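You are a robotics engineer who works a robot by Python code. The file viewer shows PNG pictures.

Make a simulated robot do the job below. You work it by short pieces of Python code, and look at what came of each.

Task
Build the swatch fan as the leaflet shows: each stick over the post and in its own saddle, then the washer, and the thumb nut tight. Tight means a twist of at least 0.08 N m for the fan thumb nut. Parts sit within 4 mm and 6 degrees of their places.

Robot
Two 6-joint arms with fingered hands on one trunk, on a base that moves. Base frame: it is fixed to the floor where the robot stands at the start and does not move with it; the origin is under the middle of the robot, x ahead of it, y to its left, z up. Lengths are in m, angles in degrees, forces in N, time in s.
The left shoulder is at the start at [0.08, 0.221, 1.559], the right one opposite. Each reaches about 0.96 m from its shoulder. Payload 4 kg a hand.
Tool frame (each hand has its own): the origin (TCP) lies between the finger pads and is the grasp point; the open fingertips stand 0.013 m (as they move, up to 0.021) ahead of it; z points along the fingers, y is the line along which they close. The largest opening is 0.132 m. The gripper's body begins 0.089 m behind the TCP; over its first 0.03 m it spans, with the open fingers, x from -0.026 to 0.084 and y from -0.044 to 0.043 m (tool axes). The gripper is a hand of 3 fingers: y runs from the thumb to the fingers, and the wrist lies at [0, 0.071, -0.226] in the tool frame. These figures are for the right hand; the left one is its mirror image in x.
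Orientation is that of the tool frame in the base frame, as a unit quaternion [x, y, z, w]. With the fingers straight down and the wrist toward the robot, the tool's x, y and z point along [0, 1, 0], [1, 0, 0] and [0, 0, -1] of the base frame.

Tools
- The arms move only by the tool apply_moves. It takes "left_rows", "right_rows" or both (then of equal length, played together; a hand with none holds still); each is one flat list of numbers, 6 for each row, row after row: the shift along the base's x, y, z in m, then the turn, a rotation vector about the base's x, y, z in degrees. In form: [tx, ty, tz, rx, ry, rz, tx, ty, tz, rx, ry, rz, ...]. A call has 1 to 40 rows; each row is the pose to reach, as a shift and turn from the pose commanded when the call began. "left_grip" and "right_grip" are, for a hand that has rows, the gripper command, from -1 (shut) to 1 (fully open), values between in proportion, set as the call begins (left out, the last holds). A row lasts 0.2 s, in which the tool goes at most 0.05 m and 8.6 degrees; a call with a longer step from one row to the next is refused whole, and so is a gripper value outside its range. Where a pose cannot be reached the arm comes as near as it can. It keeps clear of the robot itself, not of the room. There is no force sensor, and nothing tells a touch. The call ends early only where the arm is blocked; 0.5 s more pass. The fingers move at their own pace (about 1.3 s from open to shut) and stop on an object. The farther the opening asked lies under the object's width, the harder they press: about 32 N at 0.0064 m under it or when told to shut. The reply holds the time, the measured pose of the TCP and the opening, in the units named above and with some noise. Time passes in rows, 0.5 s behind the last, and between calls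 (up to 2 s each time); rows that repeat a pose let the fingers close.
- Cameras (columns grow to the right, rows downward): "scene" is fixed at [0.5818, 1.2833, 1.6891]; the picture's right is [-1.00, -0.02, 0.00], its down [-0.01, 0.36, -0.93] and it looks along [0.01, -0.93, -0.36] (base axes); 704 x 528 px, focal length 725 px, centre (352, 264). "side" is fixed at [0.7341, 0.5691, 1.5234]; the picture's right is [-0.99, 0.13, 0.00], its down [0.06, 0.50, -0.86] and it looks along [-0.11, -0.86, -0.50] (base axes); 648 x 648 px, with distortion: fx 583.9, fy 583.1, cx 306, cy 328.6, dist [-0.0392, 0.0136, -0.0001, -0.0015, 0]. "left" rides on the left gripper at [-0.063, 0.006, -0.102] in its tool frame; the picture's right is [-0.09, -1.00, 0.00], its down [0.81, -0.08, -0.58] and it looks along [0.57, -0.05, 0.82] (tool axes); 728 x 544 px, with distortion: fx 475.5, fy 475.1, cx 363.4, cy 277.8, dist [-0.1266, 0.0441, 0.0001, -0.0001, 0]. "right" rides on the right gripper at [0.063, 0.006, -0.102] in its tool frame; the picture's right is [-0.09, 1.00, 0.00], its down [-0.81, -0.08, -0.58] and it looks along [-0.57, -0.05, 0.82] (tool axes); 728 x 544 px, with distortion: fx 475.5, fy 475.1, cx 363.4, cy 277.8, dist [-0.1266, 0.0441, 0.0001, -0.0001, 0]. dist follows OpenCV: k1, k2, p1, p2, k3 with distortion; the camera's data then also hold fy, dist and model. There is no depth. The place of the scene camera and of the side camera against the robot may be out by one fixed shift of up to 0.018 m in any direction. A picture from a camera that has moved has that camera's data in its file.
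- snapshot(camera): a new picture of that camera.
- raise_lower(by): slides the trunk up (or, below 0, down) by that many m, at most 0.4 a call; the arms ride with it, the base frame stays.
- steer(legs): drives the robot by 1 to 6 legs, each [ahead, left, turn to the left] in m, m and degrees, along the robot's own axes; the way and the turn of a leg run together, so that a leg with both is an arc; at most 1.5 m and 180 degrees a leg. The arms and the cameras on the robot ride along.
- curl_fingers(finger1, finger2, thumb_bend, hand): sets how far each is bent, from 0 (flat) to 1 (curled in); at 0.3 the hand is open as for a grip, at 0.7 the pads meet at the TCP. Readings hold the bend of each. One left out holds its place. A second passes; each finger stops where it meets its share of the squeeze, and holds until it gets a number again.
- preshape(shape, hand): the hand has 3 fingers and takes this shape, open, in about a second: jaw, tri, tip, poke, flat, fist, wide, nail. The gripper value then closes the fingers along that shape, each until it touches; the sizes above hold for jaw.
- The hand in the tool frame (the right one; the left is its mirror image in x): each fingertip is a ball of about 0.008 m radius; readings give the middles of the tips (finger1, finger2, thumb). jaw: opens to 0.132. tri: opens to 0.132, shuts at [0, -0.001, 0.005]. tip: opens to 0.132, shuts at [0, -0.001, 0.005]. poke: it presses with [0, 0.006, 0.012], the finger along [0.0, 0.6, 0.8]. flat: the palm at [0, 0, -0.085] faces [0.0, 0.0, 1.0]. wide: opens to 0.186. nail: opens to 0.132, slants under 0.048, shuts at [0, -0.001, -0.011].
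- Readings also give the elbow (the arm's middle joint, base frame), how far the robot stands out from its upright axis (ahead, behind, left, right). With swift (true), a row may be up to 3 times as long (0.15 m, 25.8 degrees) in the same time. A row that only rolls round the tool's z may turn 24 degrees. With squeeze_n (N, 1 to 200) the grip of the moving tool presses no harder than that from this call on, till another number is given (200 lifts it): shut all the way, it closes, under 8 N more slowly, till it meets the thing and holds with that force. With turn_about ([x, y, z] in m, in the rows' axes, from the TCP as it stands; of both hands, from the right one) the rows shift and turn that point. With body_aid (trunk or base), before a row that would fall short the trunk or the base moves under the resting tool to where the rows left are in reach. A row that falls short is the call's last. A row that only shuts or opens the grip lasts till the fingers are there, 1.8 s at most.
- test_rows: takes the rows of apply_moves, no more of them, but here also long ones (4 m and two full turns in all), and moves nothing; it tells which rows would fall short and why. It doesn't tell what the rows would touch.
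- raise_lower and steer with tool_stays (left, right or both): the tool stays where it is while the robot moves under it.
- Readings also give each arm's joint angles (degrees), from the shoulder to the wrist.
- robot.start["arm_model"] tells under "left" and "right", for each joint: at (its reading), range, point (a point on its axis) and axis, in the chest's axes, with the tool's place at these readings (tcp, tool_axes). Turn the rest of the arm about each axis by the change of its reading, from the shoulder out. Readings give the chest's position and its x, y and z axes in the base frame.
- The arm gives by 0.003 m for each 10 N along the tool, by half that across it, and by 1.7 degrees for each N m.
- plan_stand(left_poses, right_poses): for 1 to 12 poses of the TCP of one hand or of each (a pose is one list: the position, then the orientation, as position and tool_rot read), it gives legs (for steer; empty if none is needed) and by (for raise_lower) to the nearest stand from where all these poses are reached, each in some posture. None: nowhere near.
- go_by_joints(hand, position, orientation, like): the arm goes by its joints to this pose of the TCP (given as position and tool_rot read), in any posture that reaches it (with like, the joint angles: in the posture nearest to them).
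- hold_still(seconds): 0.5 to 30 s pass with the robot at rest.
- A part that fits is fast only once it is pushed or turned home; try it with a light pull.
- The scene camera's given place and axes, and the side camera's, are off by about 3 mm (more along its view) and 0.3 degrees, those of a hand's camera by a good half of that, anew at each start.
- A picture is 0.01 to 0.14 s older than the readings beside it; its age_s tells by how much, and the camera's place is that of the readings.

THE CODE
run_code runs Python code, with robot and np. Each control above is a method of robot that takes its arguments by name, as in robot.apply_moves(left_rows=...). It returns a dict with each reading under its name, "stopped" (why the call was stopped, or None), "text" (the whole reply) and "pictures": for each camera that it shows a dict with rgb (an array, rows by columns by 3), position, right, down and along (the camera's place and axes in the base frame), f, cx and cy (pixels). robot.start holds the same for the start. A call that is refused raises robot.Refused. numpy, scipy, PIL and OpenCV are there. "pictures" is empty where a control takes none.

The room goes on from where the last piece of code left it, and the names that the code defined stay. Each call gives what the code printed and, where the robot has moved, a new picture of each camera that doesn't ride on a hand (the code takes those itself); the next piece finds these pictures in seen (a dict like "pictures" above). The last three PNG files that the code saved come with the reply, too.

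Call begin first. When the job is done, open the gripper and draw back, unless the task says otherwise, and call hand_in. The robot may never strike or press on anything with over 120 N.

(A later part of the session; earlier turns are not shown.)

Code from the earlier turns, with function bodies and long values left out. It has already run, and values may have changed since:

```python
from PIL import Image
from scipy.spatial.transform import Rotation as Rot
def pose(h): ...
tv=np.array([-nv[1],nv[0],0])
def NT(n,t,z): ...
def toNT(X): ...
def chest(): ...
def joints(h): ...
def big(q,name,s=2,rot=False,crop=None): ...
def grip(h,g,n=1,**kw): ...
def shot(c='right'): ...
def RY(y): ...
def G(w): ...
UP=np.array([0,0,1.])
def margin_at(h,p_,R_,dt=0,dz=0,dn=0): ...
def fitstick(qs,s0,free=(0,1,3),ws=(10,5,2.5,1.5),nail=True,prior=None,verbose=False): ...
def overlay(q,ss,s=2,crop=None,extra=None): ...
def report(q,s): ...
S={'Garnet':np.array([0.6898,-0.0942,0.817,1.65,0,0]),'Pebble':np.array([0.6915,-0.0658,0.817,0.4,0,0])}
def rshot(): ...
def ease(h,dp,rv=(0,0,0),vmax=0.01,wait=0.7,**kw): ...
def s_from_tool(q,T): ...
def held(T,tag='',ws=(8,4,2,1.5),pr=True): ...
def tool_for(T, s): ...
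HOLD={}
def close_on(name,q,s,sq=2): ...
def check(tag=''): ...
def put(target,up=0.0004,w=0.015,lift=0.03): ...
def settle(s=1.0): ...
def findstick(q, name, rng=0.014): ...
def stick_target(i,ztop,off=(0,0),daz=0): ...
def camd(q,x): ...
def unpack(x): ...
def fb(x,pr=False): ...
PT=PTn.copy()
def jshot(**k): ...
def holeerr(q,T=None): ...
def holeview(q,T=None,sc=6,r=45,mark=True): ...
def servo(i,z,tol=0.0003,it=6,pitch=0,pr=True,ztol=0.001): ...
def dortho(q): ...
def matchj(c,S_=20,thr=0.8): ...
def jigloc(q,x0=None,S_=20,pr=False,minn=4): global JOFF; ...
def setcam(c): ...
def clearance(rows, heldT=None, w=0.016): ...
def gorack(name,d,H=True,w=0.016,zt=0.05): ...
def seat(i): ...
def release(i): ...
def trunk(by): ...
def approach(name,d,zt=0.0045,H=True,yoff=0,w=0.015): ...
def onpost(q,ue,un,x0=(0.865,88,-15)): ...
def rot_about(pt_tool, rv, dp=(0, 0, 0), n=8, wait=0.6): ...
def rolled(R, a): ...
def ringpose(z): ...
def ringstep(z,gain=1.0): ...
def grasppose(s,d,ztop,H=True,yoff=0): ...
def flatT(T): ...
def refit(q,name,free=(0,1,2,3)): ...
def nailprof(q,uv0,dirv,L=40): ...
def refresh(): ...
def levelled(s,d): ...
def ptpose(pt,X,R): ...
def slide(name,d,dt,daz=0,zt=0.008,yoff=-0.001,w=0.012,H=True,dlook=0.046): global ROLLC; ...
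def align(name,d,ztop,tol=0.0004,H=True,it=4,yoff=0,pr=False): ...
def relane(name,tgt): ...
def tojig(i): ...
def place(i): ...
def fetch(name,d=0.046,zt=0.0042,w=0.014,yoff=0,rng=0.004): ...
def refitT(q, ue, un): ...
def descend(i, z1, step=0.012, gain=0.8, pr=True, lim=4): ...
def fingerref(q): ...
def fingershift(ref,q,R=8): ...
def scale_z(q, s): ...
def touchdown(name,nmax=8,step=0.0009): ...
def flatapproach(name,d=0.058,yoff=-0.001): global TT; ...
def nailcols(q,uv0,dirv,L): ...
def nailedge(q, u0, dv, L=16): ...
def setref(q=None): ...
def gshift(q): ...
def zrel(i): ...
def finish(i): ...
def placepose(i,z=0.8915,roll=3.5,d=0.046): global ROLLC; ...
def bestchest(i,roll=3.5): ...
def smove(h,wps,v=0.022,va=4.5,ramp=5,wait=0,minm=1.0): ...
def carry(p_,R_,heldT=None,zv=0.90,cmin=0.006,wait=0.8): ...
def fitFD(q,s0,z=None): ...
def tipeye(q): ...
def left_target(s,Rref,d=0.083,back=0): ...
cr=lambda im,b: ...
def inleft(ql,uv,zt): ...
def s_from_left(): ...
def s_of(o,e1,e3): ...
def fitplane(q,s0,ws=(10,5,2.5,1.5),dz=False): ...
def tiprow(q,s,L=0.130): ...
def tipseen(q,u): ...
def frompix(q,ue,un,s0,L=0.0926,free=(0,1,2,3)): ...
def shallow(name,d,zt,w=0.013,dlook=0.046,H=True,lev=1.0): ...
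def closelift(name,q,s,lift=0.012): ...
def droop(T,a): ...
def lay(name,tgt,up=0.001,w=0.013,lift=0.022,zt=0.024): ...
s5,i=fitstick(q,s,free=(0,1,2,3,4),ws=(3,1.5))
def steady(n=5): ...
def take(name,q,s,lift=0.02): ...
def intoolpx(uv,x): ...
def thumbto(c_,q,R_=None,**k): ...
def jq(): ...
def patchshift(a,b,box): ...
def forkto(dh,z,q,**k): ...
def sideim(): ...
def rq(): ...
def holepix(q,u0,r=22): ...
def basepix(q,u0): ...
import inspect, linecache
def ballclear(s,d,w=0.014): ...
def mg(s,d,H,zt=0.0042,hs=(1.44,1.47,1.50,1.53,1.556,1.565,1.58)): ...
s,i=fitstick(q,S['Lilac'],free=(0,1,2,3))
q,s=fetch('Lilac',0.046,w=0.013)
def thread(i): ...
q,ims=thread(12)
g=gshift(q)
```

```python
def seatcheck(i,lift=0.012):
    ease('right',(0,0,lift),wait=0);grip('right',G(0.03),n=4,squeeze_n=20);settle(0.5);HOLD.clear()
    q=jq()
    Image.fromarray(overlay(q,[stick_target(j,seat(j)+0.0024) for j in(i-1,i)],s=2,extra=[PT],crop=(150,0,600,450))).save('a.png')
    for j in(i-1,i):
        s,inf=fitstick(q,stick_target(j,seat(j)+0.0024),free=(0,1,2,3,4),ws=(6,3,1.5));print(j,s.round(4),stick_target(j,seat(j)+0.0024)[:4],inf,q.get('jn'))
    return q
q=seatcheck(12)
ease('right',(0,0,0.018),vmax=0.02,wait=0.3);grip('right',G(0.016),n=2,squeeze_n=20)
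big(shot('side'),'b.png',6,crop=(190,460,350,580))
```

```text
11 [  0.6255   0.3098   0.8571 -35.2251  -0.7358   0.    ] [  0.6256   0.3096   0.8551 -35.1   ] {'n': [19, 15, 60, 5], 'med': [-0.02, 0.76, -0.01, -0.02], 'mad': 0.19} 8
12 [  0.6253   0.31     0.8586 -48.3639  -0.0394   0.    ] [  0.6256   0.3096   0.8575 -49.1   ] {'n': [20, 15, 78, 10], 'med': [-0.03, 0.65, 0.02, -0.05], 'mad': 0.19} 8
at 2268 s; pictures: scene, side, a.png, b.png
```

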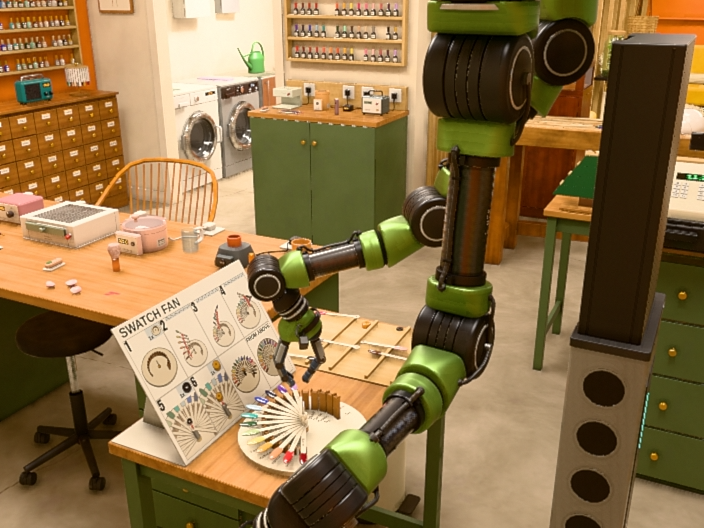

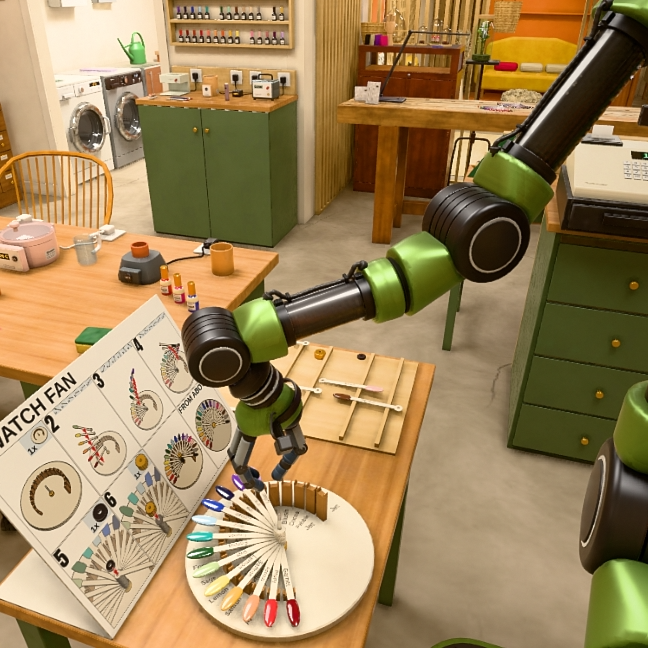

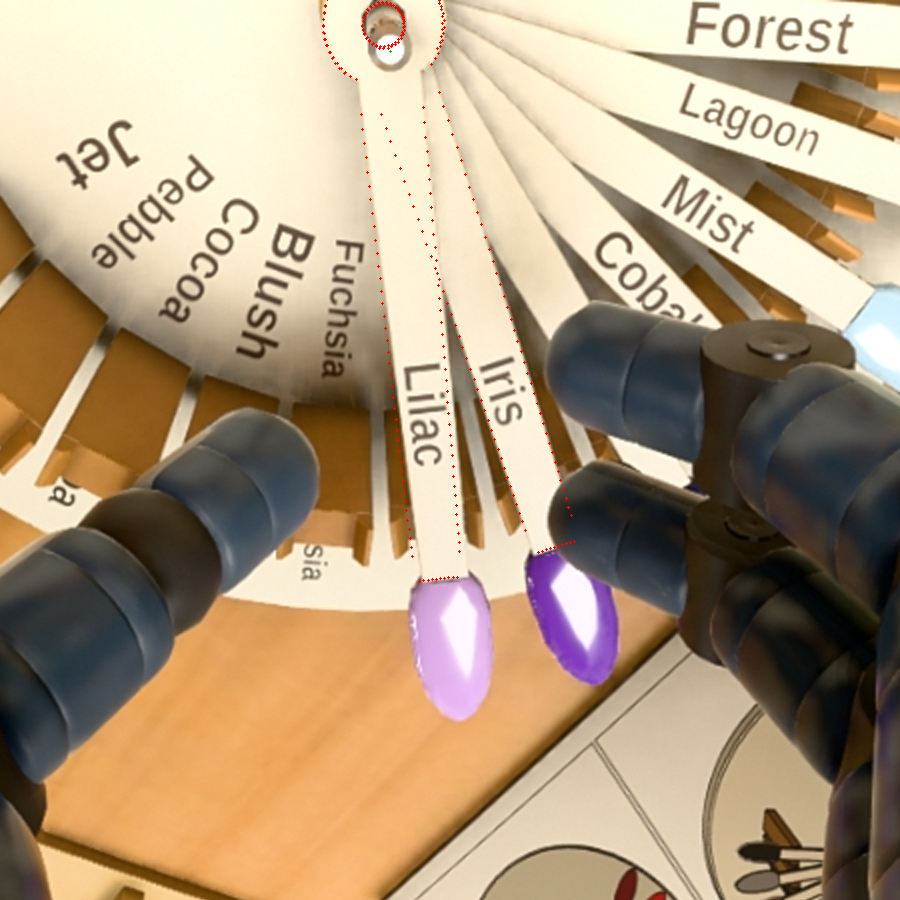

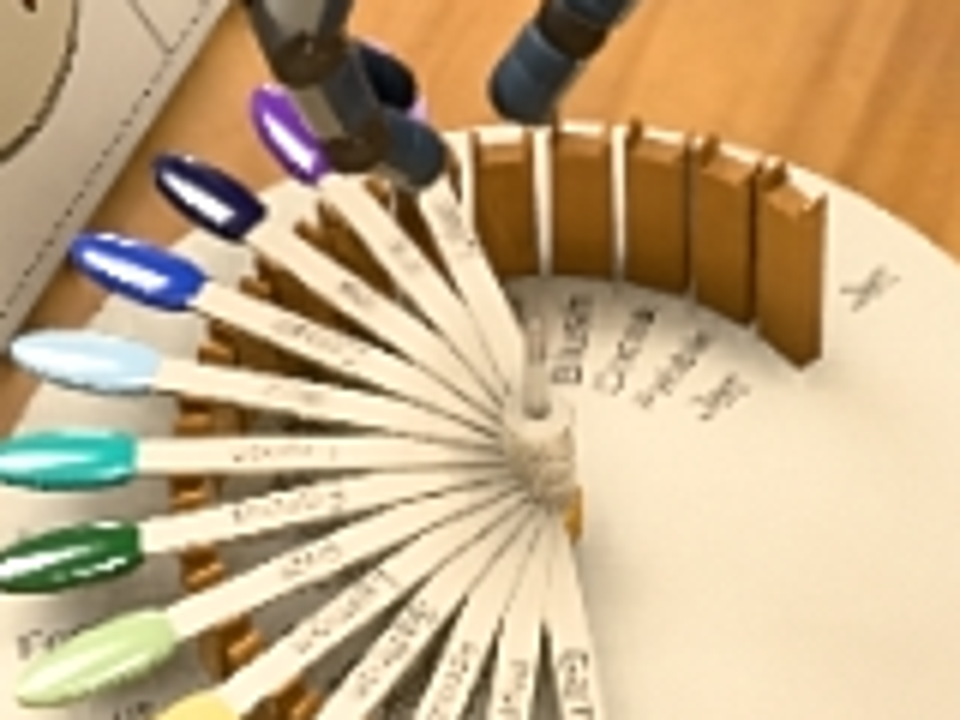

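```python
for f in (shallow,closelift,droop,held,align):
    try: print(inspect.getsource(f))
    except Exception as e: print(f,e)
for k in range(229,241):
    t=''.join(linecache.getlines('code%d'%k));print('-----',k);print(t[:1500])
hs=(1.36,1.40,1.43,1.46,1.50)
print(mg(S['Fuchsia'],0.046,True,hs=hs),mg(S['Fuchsia'],0.046,True,0.04,hs=hs))
for ln in([0.6885,-0.125,0.818,0,0,0],[0.69,-0.165,0.818,0,0,0],[0.596,-0.165,0.818,0,0,0],[0.596,-0.005,0.818,0,0,0]):
    print(ln,mg(ln,0.046,True,hs=hs+(1.54,1.58)))
```

```text
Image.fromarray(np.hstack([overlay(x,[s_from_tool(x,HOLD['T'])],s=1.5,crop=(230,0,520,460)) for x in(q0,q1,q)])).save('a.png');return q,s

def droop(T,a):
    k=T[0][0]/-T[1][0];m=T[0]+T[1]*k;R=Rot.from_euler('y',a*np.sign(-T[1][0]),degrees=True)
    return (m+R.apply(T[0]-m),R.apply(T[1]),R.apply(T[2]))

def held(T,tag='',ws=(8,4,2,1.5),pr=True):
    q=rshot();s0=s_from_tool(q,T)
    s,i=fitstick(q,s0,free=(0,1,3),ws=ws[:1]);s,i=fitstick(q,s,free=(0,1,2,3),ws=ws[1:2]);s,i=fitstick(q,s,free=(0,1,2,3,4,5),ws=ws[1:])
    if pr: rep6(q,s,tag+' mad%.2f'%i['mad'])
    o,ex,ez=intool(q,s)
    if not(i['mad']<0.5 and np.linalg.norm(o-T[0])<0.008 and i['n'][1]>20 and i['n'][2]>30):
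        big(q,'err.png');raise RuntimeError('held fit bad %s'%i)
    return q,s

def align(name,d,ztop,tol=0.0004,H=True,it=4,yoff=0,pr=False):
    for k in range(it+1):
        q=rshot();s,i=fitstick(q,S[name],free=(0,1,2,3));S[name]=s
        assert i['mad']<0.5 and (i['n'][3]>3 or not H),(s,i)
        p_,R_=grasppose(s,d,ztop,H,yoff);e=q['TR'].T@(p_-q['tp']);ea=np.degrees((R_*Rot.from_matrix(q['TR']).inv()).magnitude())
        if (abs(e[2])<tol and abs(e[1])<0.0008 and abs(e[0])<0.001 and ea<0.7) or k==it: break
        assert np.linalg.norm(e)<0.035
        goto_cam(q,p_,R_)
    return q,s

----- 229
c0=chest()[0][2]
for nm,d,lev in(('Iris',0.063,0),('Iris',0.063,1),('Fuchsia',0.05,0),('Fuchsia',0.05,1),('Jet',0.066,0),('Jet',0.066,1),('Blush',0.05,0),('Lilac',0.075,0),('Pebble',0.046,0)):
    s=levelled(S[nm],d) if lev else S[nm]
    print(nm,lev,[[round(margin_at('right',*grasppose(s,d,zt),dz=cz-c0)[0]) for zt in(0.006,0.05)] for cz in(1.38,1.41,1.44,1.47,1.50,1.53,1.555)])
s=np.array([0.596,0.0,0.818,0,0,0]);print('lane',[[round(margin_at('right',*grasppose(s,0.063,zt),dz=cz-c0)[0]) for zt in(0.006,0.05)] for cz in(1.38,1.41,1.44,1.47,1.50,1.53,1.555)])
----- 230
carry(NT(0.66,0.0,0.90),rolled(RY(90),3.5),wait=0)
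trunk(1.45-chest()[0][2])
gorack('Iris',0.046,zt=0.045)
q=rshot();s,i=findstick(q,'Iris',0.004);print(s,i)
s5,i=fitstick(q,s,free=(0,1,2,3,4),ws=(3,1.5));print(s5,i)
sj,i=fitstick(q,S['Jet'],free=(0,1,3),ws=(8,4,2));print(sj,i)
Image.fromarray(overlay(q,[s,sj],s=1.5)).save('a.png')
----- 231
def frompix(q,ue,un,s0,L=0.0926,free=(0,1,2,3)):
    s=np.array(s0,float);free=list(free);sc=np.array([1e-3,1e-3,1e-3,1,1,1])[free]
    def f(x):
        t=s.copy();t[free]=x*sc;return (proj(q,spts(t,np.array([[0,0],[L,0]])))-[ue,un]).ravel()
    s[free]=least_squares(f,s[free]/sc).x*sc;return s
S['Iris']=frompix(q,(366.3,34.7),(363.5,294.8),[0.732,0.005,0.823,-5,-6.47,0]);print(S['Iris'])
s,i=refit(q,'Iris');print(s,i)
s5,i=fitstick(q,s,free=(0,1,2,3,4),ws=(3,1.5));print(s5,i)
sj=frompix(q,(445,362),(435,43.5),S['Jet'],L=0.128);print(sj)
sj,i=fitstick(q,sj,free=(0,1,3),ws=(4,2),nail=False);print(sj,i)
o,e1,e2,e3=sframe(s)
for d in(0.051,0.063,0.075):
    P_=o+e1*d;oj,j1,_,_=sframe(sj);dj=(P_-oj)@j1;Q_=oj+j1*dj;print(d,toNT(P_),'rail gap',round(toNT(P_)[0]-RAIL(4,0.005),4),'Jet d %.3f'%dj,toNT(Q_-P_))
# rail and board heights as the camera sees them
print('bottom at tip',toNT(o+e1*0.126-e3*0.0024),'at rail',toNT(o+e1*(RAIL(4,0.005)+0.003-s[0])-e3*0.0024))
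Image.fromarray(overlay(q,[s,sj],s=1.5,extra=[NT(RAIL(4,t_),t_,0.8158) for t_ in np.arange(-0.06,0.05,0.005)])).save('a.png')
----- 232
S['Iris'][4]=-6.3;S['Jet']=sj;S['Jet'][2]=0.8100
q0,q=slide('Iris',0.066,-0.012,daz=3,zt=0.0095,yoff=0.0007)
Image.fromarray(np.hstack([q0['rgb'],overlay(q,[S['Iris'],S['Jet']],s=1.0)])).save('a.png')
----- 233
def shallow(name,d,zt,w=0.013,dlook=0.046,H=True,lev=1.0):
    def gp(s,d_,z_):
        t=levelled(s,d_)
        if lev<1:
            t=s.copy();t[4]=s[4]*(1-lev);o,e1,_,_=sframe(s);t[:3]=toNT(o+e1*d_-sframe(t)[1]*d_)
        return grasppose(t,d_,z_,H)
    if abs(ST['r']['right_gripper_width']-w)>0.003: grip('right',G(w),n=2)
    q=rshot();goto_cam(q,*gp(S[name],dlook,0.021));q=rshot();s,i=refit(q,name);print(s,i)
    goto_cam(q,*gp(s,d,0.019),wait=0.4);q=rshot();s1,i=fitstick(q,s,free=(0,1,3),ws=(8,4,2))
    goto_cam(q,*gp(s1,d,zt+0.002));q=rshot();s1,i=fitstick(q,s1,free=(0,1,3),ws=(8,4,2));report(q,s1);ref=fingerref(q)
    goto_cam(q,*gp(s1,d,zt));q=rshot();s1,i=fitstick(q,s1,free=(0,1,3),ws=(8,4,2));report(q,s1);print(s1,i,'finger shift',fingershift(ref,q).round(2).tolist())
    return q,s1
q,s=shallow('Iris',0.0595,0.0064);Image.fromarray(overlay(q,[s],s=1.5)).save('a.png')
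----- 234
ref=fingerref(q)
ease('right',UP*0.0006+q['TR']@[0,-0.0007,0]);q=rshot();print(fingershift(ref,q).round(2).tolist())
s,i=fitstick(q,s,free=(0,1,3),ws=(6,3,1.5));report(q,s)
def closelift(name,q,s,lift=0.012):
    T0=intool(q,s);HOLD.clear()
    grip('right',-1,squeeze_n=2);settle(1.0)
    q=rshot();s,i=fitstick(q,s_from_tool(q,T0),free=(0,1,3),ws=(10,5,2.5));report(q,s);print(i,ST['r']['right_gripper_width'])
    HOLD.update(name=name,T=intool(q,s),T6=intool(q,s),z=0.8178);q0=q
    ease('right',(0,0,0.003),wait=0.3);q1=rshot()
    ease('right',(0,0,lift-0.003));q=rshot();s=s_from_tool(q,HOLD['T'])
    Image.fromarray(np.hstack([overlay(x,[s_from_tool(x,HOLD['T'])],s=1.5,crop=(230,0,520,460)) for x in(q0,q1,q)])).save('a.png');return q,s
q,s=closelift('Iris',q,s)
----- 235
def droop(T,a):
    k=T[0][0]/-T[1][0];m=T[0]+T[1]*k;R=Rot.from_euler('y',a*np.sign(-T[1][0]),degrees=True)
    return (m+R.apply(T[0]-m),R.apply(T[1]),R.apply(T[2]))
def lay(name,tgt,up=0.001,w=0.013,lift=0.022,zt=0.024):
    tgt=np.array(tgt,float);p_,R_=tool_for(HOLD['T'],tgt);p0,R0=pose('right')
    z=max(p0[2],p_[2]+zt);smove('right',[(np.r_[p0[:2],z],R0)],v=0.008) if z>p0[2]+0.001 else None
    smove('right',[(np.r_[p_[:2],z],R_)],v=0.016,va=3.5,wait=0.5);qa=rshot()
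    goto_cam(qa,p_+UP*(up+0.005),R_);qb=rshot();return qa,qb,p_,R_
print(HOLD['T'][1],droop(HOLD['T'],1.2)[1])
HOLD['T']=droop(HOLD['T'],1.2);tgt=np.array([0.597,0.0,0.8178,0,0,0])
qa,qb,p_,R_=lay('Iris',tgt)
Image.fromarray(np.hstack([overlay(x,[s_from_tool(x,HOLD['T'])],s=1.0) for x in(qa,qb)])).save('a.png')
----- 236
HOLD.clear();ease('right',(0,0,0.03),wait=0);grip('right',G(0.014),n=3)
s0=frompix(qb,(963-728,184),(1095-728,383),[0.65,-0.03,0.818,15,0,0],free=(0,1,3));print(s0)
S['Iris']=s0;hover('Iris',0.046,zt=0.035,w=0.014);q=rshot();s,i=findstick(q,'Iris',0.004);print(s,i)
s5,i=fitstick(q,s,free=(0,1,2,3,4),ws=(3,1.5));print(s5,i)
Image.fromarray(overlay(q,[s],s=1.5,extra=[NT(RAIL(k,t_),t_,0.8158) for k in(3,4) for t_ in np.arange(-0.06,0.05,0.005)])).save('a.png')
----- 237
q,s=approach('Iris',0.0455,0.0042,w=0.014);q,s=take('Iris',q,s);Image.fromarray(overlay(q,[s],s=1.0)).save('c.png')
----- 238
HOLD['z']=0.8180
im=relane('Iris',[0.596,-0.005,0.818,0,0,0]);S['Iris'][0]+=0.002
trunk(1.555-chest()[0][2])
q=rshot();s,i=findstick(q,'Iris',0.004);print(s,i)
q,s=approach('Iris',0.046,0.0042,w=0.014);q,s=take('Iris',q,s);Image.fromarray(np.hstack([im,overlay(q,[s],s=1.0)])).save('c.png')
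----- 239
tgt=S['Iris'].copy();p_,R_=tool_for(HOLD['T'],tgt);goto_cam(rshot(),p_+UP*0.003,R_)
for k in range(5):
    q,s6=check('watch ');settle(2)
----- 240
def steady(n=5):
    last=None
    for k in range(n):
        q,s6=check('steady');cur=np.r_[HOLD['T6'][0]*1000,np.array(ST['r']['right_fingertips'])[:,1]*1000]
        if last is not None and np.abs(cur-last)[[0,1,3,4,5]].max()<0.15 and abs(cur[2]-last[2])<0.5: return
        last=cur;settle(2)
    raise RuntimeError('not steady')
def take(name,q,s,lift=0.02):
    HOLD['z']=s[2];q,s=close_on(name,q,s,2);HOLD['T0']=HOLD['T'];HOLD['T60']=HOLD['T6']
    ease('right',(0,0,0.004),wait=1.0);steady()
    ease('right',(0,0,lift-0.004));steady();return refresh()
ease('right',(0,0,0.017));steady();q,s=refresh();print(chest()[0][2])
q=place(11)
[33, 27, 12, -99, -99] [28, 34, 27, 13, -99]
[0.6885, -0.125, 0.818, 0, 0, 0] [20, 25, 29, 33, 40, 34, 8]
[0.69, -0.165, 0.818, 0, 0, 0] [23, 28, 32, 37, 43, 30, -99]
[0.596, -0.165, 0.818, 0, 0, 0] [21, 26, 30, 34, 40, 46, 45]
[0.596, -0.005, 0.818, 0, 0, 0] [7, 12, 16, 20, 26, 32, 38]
at 2268 s; pictures: none, as the robot has not moved
```

```python
carry(NT(0.70,-0.12,0.88),rolled(RY(90),3.5),wait=0)
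print([round(float(margin_at('left',*pose('left'),dz=h-chest()[0][2])[0])) for h in (1.56,1.5,1.45,1.42,1.40)])
trunk(1.42-chest()[0][2])
gorack('Fuchsia',0.046,zt=0.04)
q=rshot();s,i=findstick(q,'Fuchsia',0.005);print(s,i)
s5,i=fitstick(q,s,free=(0,1,2,3,4),ws=(3,1.5));print(s5,i)
Image.fromarray(overlay(q,[s],s=1.5)).save('a.png');print(joints('right'))
```

```text
Traceback (most recent call last):
  File "code308", line 2, in <module>
    carry(NT(0.70,-0.12,0.88),rolled(RY(90),3.5),wait=0)
    ~~~~~^^^^^^^^^^^^^^^^^^^^^^^^^^^^^^^^^^^^^^^^^^^^^^^
  File "code204", line 19, in carry
    if heldT is None: return _carry_fast(p_,R_,heldT,zv,cmin,wait)
                             ~~~~~~~~~~~^^^^^^^^^^^^^^^^^^^^^^^^^^
  File "code147", line 14, in carry
    else: raise RuntimeError('no clear path %s'%(why,))
          ^^^^^^^^^^^^^^^^^^^^^^^^^^^^^^^^^^^^^^^^^^^^^
RuntimeError: no clear path [(0.9, (0.0036, 6), np.float64(2.9)), (0.91, (0.005, 5), np.float64(2.8)), (0.92, (0.0108, 4), np.float64(-0.0)), (0.9400000000000001, (0.0291, 5), np.float64(-4.3)), (0.96, (0.0476, 6), np.float64(-8.2)), (0.98, (0.0574, 32), np.float64(-11.8))]
at 2268 s; pictures: none, as the robot has not moved
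```

```python
def leavejig():
    p0,R0=pose('right');a=toNT(p0);print(a)
    smove('right',[(NT(a[0],0.13,a[2]),R0)],v=0.035,ramp=3,minm=0.5)
leavejig()
carry(NT(0.70,-0.12,0.88),rolled(RY(90),3.5),wait=0)
print([round(float(margin_at('left',*pose('left'),dz=h-chest()[0][2])[0])) for h in (1.56,1.5,1.45,1.42,1.40)])
trunk(1.42-chest()[0][2])
gorack('Fuchsia',0.046,zt=0.04)
q=rshot();s,i=findstick(q,'Fuchsia',0.005);print(s,i)
s5,i=fitstick(q,s,free=(0,1,2,3,4),ws=(3,1.5));print(s5,i)
Image.fromarray(overlay(q,[s],s=1.5)).save('a.png');print(joints('right'))
```

```text
[0.6587 0.2729 0.9144]
Traceback (most recent call last):
  File "code309", line 5, in <module>
    leavejig()
    ~~~~~~~~^^
  File "code309", line 4, in leavejig
    smove('right',[(NT(a[0],0.13,a[2]),R0)],v=0.035,ramp=3,minm=0.5)
    ~~~~~^^^^^^^^^^^^^^^^^^^^^^^^^^^^^^^^^^^^^^^^^^^^^^^^^^^^^^^^^^^
  File "code204", line 4, in smove
    if w<minm: raise RuntimeError('margin %.1f'%w)
               ^^^^^^^^^^^^^^^^^^^^^^^^^^^^^^^^^^^
RuntimeError: margin -3.7
at 2268 s; pictures: none, as the robot has not moved
```

```python
p0,R0=pose('right');print(joints('right'),chest()[0])
for z in (0.90,0.914):
  for n in (0.66,0.69,0.72):
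    print(z,n,[[round(float(margin_at('right',NT(n,t,z),rolled(RY(y),3.5))[0])) for y in (10,41,65,90)] for t in (0.27,0.2,0.13,0.0)])
```

```text
[ -35.1   29.2    0.    48.7   -4.4 -114.1   -6.7] [0.2565 0.1211 1.5613]
0.9 0.66 [[6, 5, 7, 14], [0, 0, 5, 13], [-3, -1, 5, 16], [-4, 2, 11, 24]]
0.9 0.69 [[12, 12, 13, 18], [4, 4, 8, 16], [0, 2, 8, 18], [-2, 4, 13, 25]]
0.9 0.72 [[-99, -99, -99, 15], [10, 10, 13, 20], [4, 6, 11, 21], [2, 7, 15, 27]]
0.914 0.66 [[3, 1, 4, 11], [-2, -3, 2, 11], [-6, -4, 3, 13], [-7, 0, 9, 22]]
0.914 0.69 [[8, 7, 9, 15], [1, 1, 5, 14], [-3, -1, 5, 16], [-5, 2, 11, 23]]
0.914 0.72 [[-99, -99, 6, 21], [6, 6, 10, 18], [1, 3, 9, 18], [-1, 4, 13, 25]]
at 2268 s; pictures: none, as the robot has not moved
```

```python
def leavejig():
    p0,R0=pose('right');a=toNT(p0)
    smove('right',[(NT(max(a[0],0.695),0.22,0.905),R0),(NT(0.70,0.13,0.90),R0)],v=0.035,ramp=3,minm=0.5)
leavejig()
carry(NT(0.70,-0.12,0.88),rolled(RY(90),3.5),wait=0)
print([round(float(margin_at('left',*pose('left'),dz=h-chest()[0][2])[0])) for h in (1.56,1.5,1.45,1.42,1.40)])
trunk(1.42-chest()[0][2])
gorack('Fuchsia',0.046,zt=0.04)
q=rshot();s,i=findstick(q,'Fuchsia',0.005);print(s,i)
s5,i=fitstick(q,s,free=(0,1,2,3,4),ws=(3,1.5));print(s5,i)
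Image.fromarray(overlay(q,[s],s=1.5)).save('a.png');print(joints('right'))
```

```text
carry z 0.900 turn 48 tilt 4 clear (0.0552, 1) margin 3.4
[23, 23, 23, 19, 17]
chest [0.1756 0.2195 1.4233] [ 0.6992 -0.1205  0.881 ] [   8.    10.6    0.    94.1  -36.4  -96.8 -105.1]
carry z 0.900 turn 2 tilt 0 clear (0.0267, 11) margin 16.2
[ 0.7723 -0.2286  0.8187  2.1858 -4.7985  0.    ] {'n': [22, 32, 78, 10], 'med': [-0.52, 0.27, -0.05, 0.16], 'mad': 0.13}
[ 0.7722 -0.2286  0.8209  2.1589 -6.0699  0.    ] {'n': [22, 31, 78, 10], 'med': [-0.03, 0.15, 0.06, 0.01], 'mad': 0.12}
[  15.7   40.1    0.    43.7  -37.   -78.  -103.6]
at 2279 s; pictures: scene, side, a.png
```

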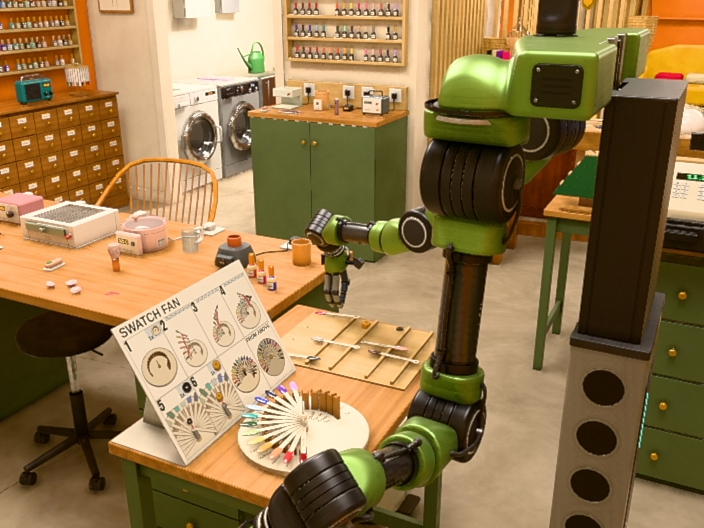

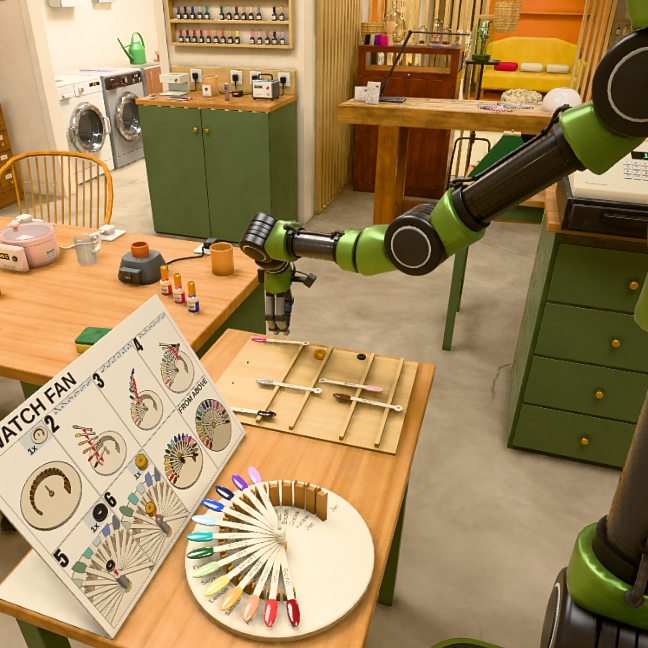

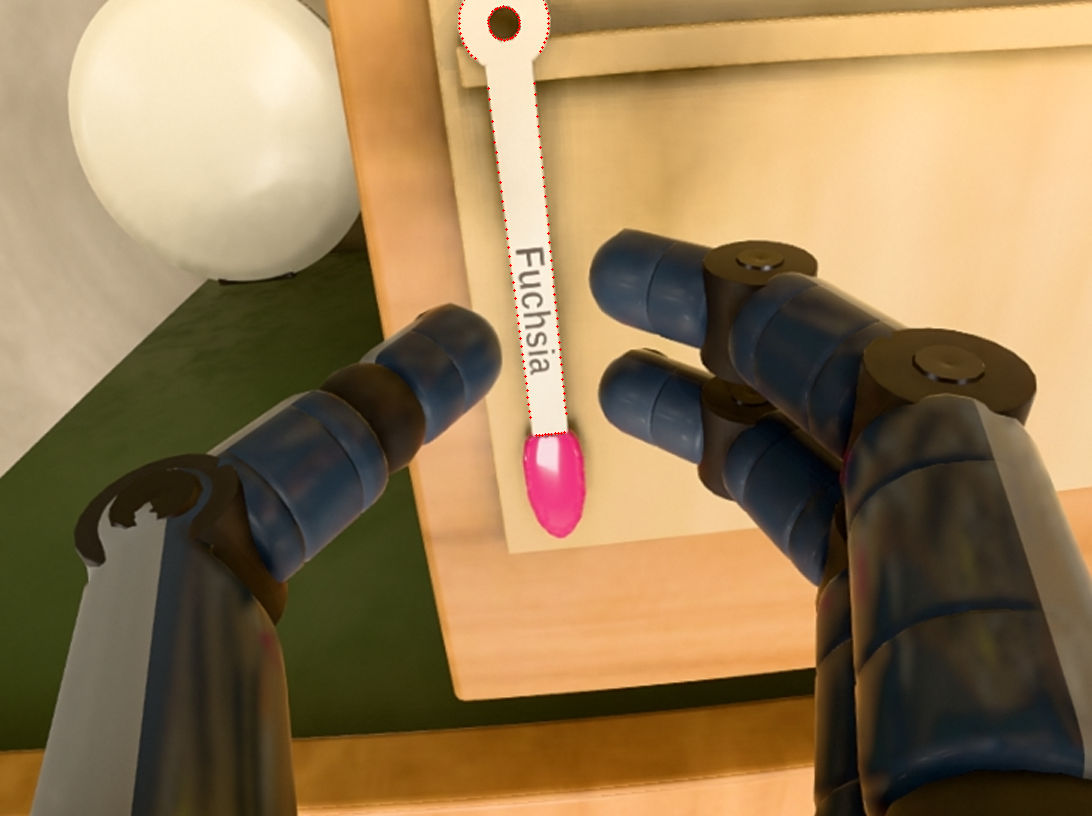

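```python
S['Fuchsia']=s5.copy();S['Fuchsia'][4]=-5.6;S['Fuchsia'][2]=0.8201
q,s=shallow('Fuchsia',0.035,0.0056,w=0.013,dlook=0.040,lev=0.0)
s5,i=fitstick(q,s,free=(0,1,2,3,4),ws=(3,1.5));print(s5,i);report(q,s5);print(toNT(q['tp']),joints('right'))
Image.fromarray(overlay(q,[s],s=1.5)).save('a.png')
```

```text
[ 0.7733 -0.2281  0.8201  2.1981 -5.6     0.    ] {'n': [32, 32, 78, 10], 'med': [-0.06, 0.27, 0.11, 0.01], 'mad': 0.14}
hole in tool mm [35.7 -0.8  7. ] mid y,z [-0.82  6.99] yaw -0.07 pitch -0.03
hole in tool mm [35.  -0.   6.5] mid y,z [-0.04  6.53] yaw -0.06 pitch 0.0
[ 0.7724 -0.228   0.8201  2.2898 -5.6     0.    ] {'n': [27, 32, 78, 10], 'med': [-0.33, 0.24, 0.03, -1.37], 'mad': 0.16} finger shift [[0.05, -0.02], [0.0, 0.05], [1.23, -0.64]]
[ 0.7723 -0.228   0.8207  2.2766 -5.5203  0.    ] {'n': [27, 32, 78, 10], 'med': [-0.11, 0.22, 0.15, -0.03], 'mad': 0.16}
hole in tool mm [35.2  0.   5.9] mid y,z [0.   5.88] yaw -0.07 pitch 0.08
[ 0.8078 -0.2269  0.8232] [  16.2   39.7    0.    38.7  -37.7  -74.  -101.1]
at 2286 s; pictures: scene, side, a.png
```

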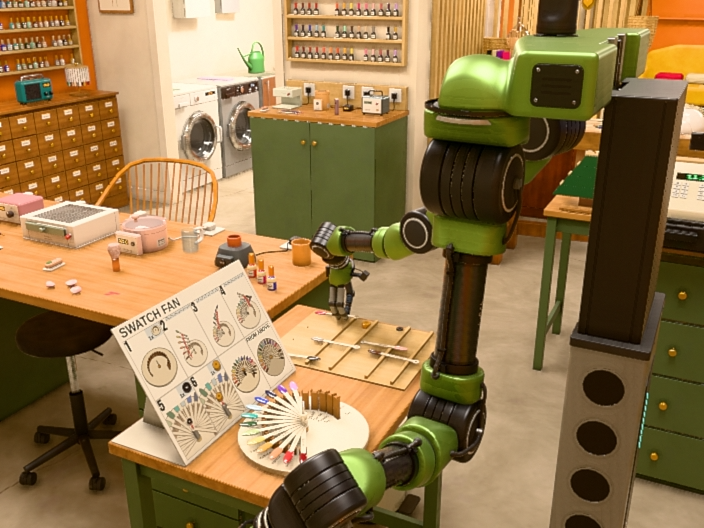

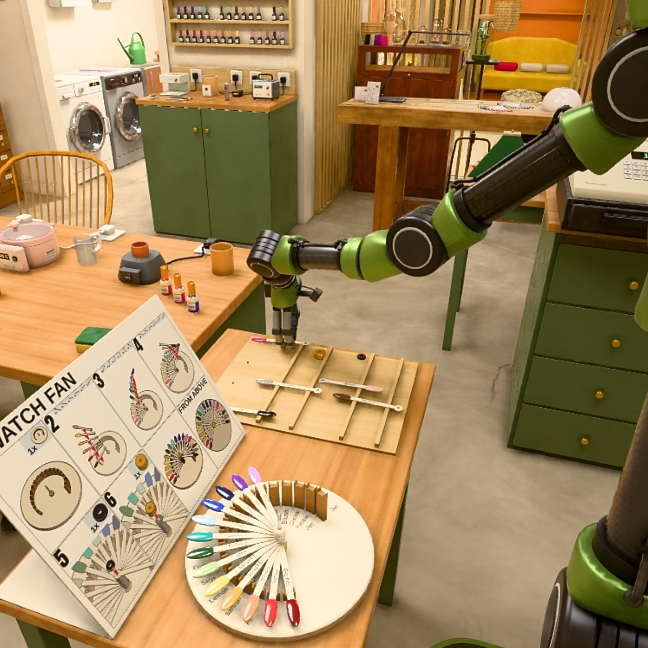

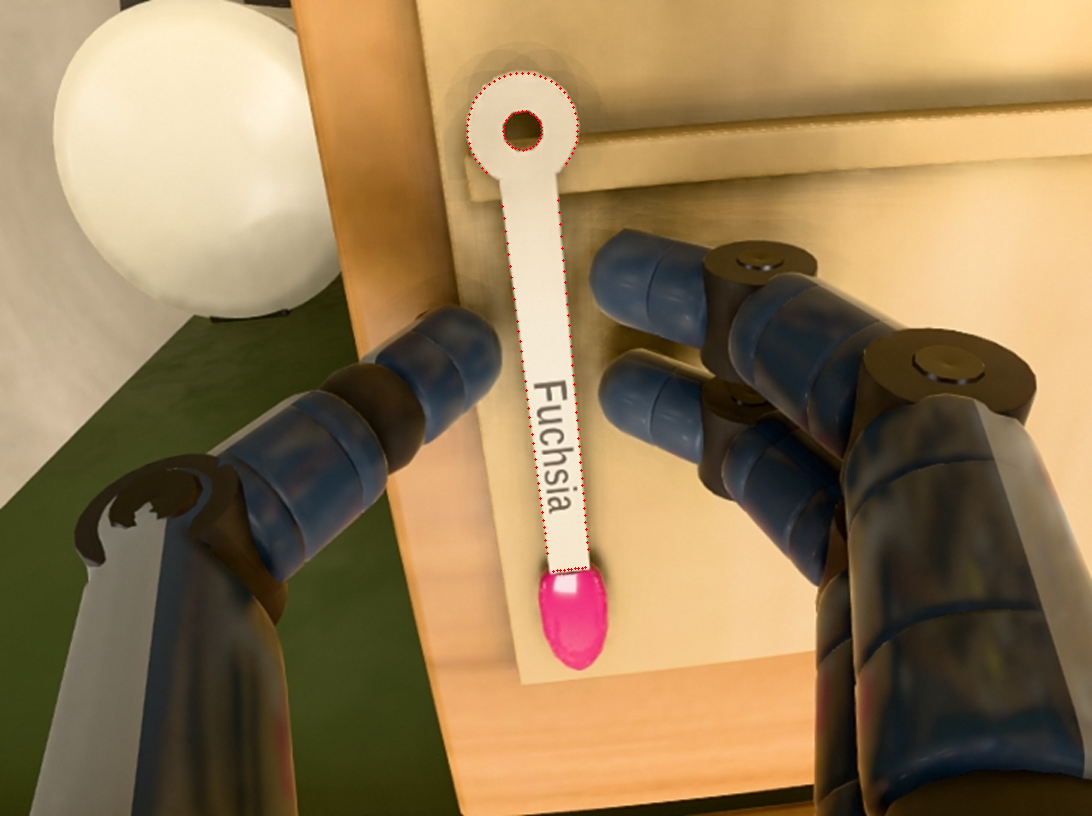

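```python
ref=fingerref(q)
ease('right',UP*0.0004,wait=0.5);q=rshot();print(fingershift(ref,q).round(2).tolist())
s,i=fitstick(q,s5,free=(0,1,2,3),ws=(4,2,1.5));report(q,s)
HOLD.clear();HOLD['z']=0.818
q,s=close_on('Fuchsia',q,s,2);HOLD['T0']=HOLD['T'];HOLD['T60']=HOLD['T6']
ease('right',UP*0.004+tv*0.004,wait=0.5);q,s6=check('lifted');settle(1);q,s6=check('lifted')
Image.fromarray(overlay(q,[s6],s=1.5)).save('a.png')
```

```text
[[0.0, -0.01], [-0.0, 0.01], [0.05, -0.05]]
hole in tool mm [35.2  0.1  6. ] mid y,z [0.01 5.93] yaw -0.07 pitch 0.08
closed mad0.17 t 2289.2 w 0.0057 hole [35.2  0.2  6. ] mid [0.1 6. ] yaw -0.1 pitch 0.1 roll -3.2 [ 11.3  11.3 -12. ]
hole in tool mm [35.2  0.2  6. ] mid y,z [0.13 5.94] yaw -0.09 pitch 0.08
lifted mad0.15 t 2290.9 w 0.0057 hole [35.3  0.2  5.8] mid [0.2 5.9] yaw -0.1 pitch -0.3 roll -3.5 [ 11.3  11.3 -12. ]
lifted mad0.15 t 2291.9 w 0.0057 hole [35.3  0.2  5.7] mid [0.2 5.9] yaw -0.1 pitch -0.3 roll -3.5 [ 11.3  11.3 -12. ]
at 2292 s; pictures: scene, side, a.png
```

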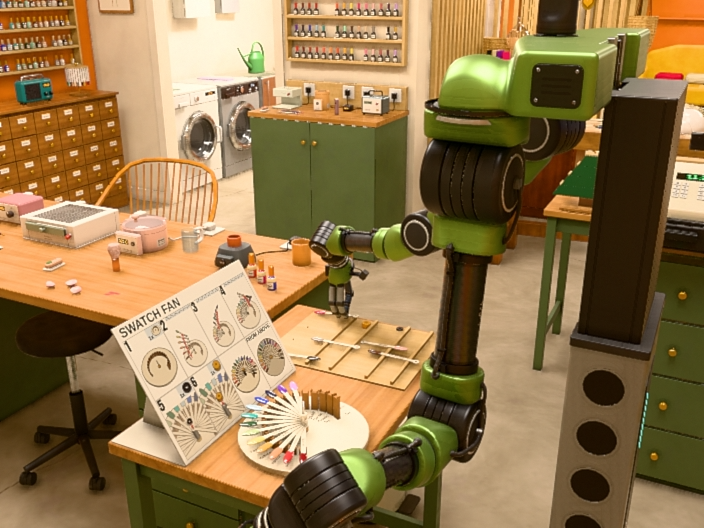

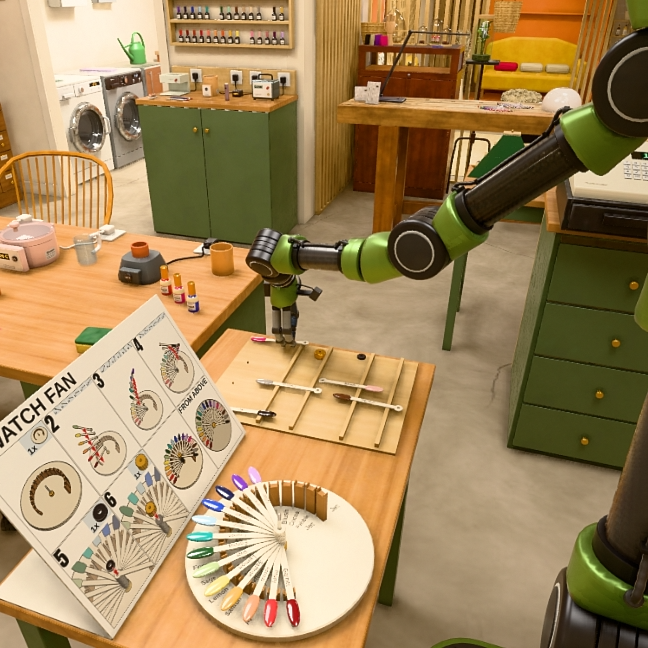

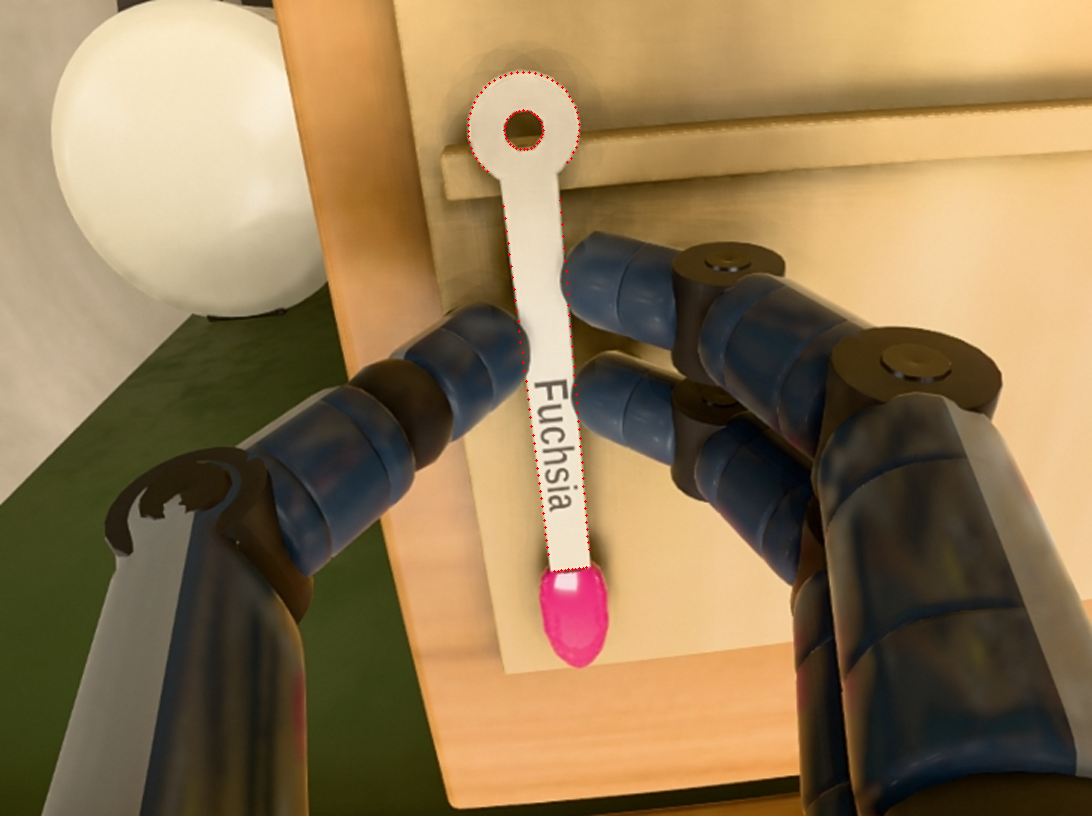

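```python
HOLD['T']=HOLD['T6'];HOLD['T']=(HOLD['T6'][0],HOLD['T6'][1],HOLD['T0'][2])
tgt=np.array([0.609,-0.165,0.818,0,0,0]);p_,R_=tool_for(HOLD['T'],tgt);p0,R0=pose('right');a=toNT(p0);b=toNT(p_);print(a,b)
Rm=Rot.from_rotvec((R_*R0.inv()).as_rotvec()*0.7)*R0
smove('right',[(NT(a[0],-0.195,a[2]+0.006),Rm),(NT(a[0]-0.004,-0.172,0.8375),R_),(NT(a[0]-0.025,b[1],0.838),R_),(NT(b[0],b[1],0.838),R_)],v=0.018,ramp=4,wait=0.3)
q=rshot();im=overlay(q,[s_from_tool(q,HOLD['T']),tgt],s=1.0);Image.fromarray(im).save('a.png')
q,s6=check('there ')
put(tgt,up=0.001,w=0.013,lift=0.022)
Image.fromarray(np.hstack([im,rshot()['rgb']])).save('a.png')
```

```text
[ 0.806  -0.2227  0.8256] [ 0.6442 -0.1655  0.8239]
there  mad0.17 t 2295.9 w 0.0057 hole [35.2  0.2  5.8] mid [0.2 6. ] yaw -0.1 pitch -0.3 roll -3.6 [ 11.3  11.3 -12. ]
over   mad0.21 t 2297.8 w 0.0057 hole [35.2  0.2  5.8] mid [0.2 6. ] yaw -0.1 pitch -0.3 roll -4.1 [ 11.3  11.3 -12. ]
put Fuchsia [ 0.6124 -0.1646  0.819   0.4648  0.      0.    ] {'n': [26, 32, 78, 10], 'med': [-0.64, 0.45, 0.04, 0.07], 'mad': 0.2}
at 2304 s; pictures: scene, side, a.png
```

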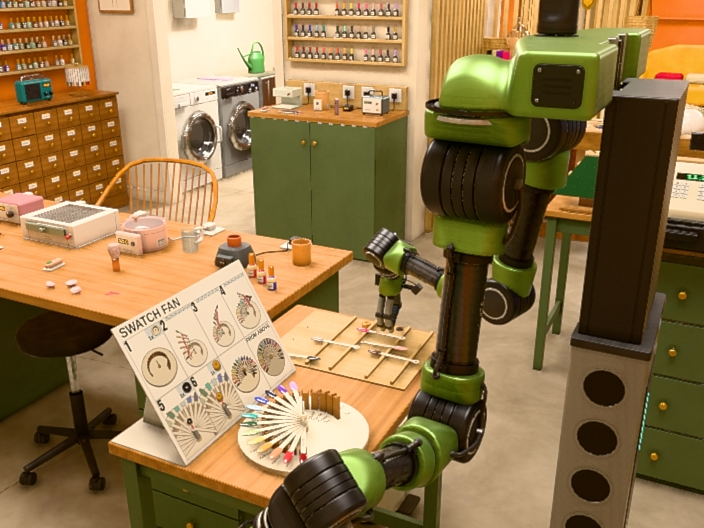

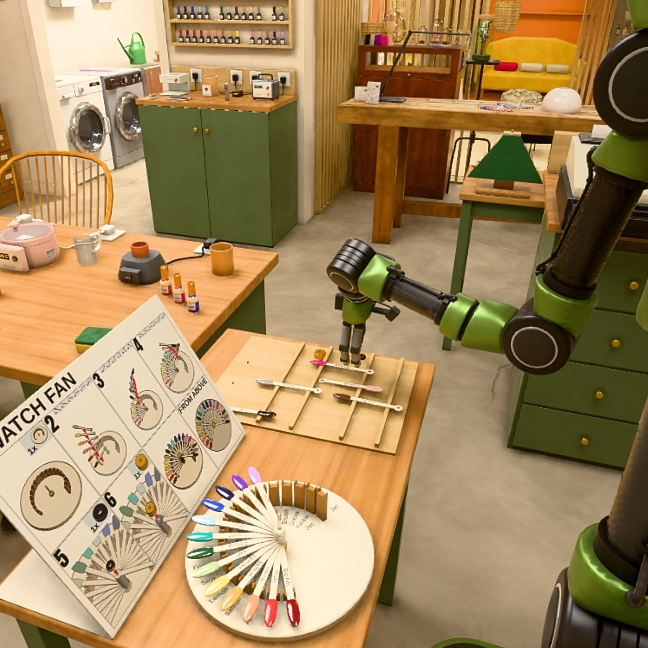

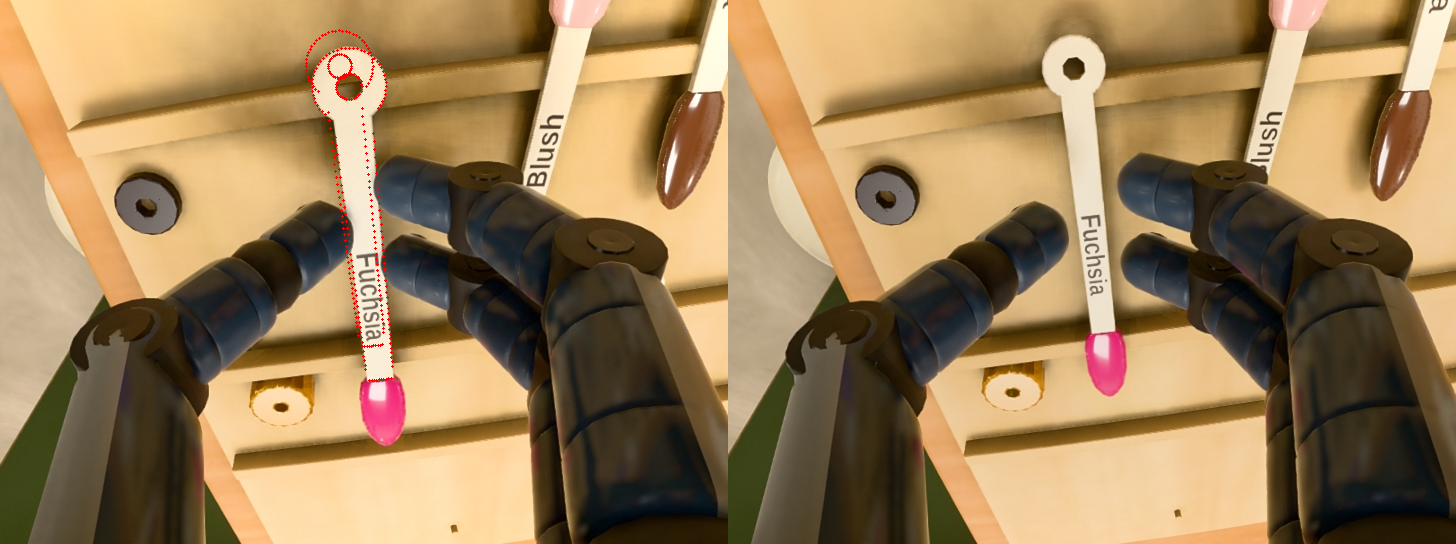

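```python
ease('right',UP*0.01,wait=0)
trunk(1.58-chest()[0][2])
q=rshot();s,i=findstick(q,'Fuchsia',0.005);print(s,i)
q,s=approach('Fuchsia',0.046,0.0042,w=0.013)
q,s=take('Fuchsia',q,s);Image.fromarray(overlay(q,[s],s=1.0)).save('c.png')
```

```text
chest [0.1777 0.2193 1.5808] [ 0.6441 -0.1663  0.8577] [ 15.8   6.5   0.   68.8 -37.2 -68.2 -93.9]
[ 0.6111 -0.1653  0.8178  0.522   0.      0.    ] {'n': [28, 32, 78, 10], 'med': [-0.65, 0.29, -0.02, 0.15], 'mad': 0.14}
hole in tool mm [46.  -0.8 17.6] mid y,z [-0.87 17.75] yaw -0.13 pitch -0.17
aligned [ 0.6091 -0.1657  0.818   0.4866  0.    ] hole in tool mm [45.2 -1.   4.5] mid y,z [-0.77  4.39] yaw 0.27 pitch 0.14
closed mad0.18 t 2317.8 w 0.0055 hole [45.4  2.   2.3] mid [0.7 3. ] yaw -1.6 pitch -0.8 roll -4.3 [ 12.5  11.  -11.9]
hole in tool mm [45.2  1.9  4.2] mid y,z [0.66 4.  ] yaw -1.53 pitch 0.26
steady mad0.19 t 2319.9 w 0.0055 hole [45.4  1.9  2.4] mid [0.7 3. ] yaw -1.6 pitch -0.8 roll -3.9 [ 12.5  11.  -11.9]
steady mad0.19 t 2321.9 w 0.0055 hole [45.4  1.9  2.4] mid [0.7 3. ] yaw -1.6 pitch -0.8 roll -3.9 [ 12.5  11.  -11.9]
steady mad0.24 t 2324.2 w 0.0055 hole [45.4  2.   2.5] mid [0.7 3.1] yaw -1.6 pitch -0.7 roll -4.0 [ 12.5  11.  -11.9]
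steady mad0.22 t 2326.2 w 0.0055 hole [45.4  2.   2.5] mid [0.7 3.1] yaw -1.6 pitch -0.8 roll -4.1 [ 12.5  11.  -11.9]
now    mad0.21 t 2326.2 w 0.0055 hole [45.4  2.   2.4] mid [0.7 3. ] yaw -1.6 pitch -0.8 roll -4.1 [ 12.5  11.  -11.9]
hole in tool mm [45.2  1.9  4.3] mid y,z [0.66 4.06] yaw -1.54 pitch 0.29
at 2326 s; pictures: scene, side, c.png
```

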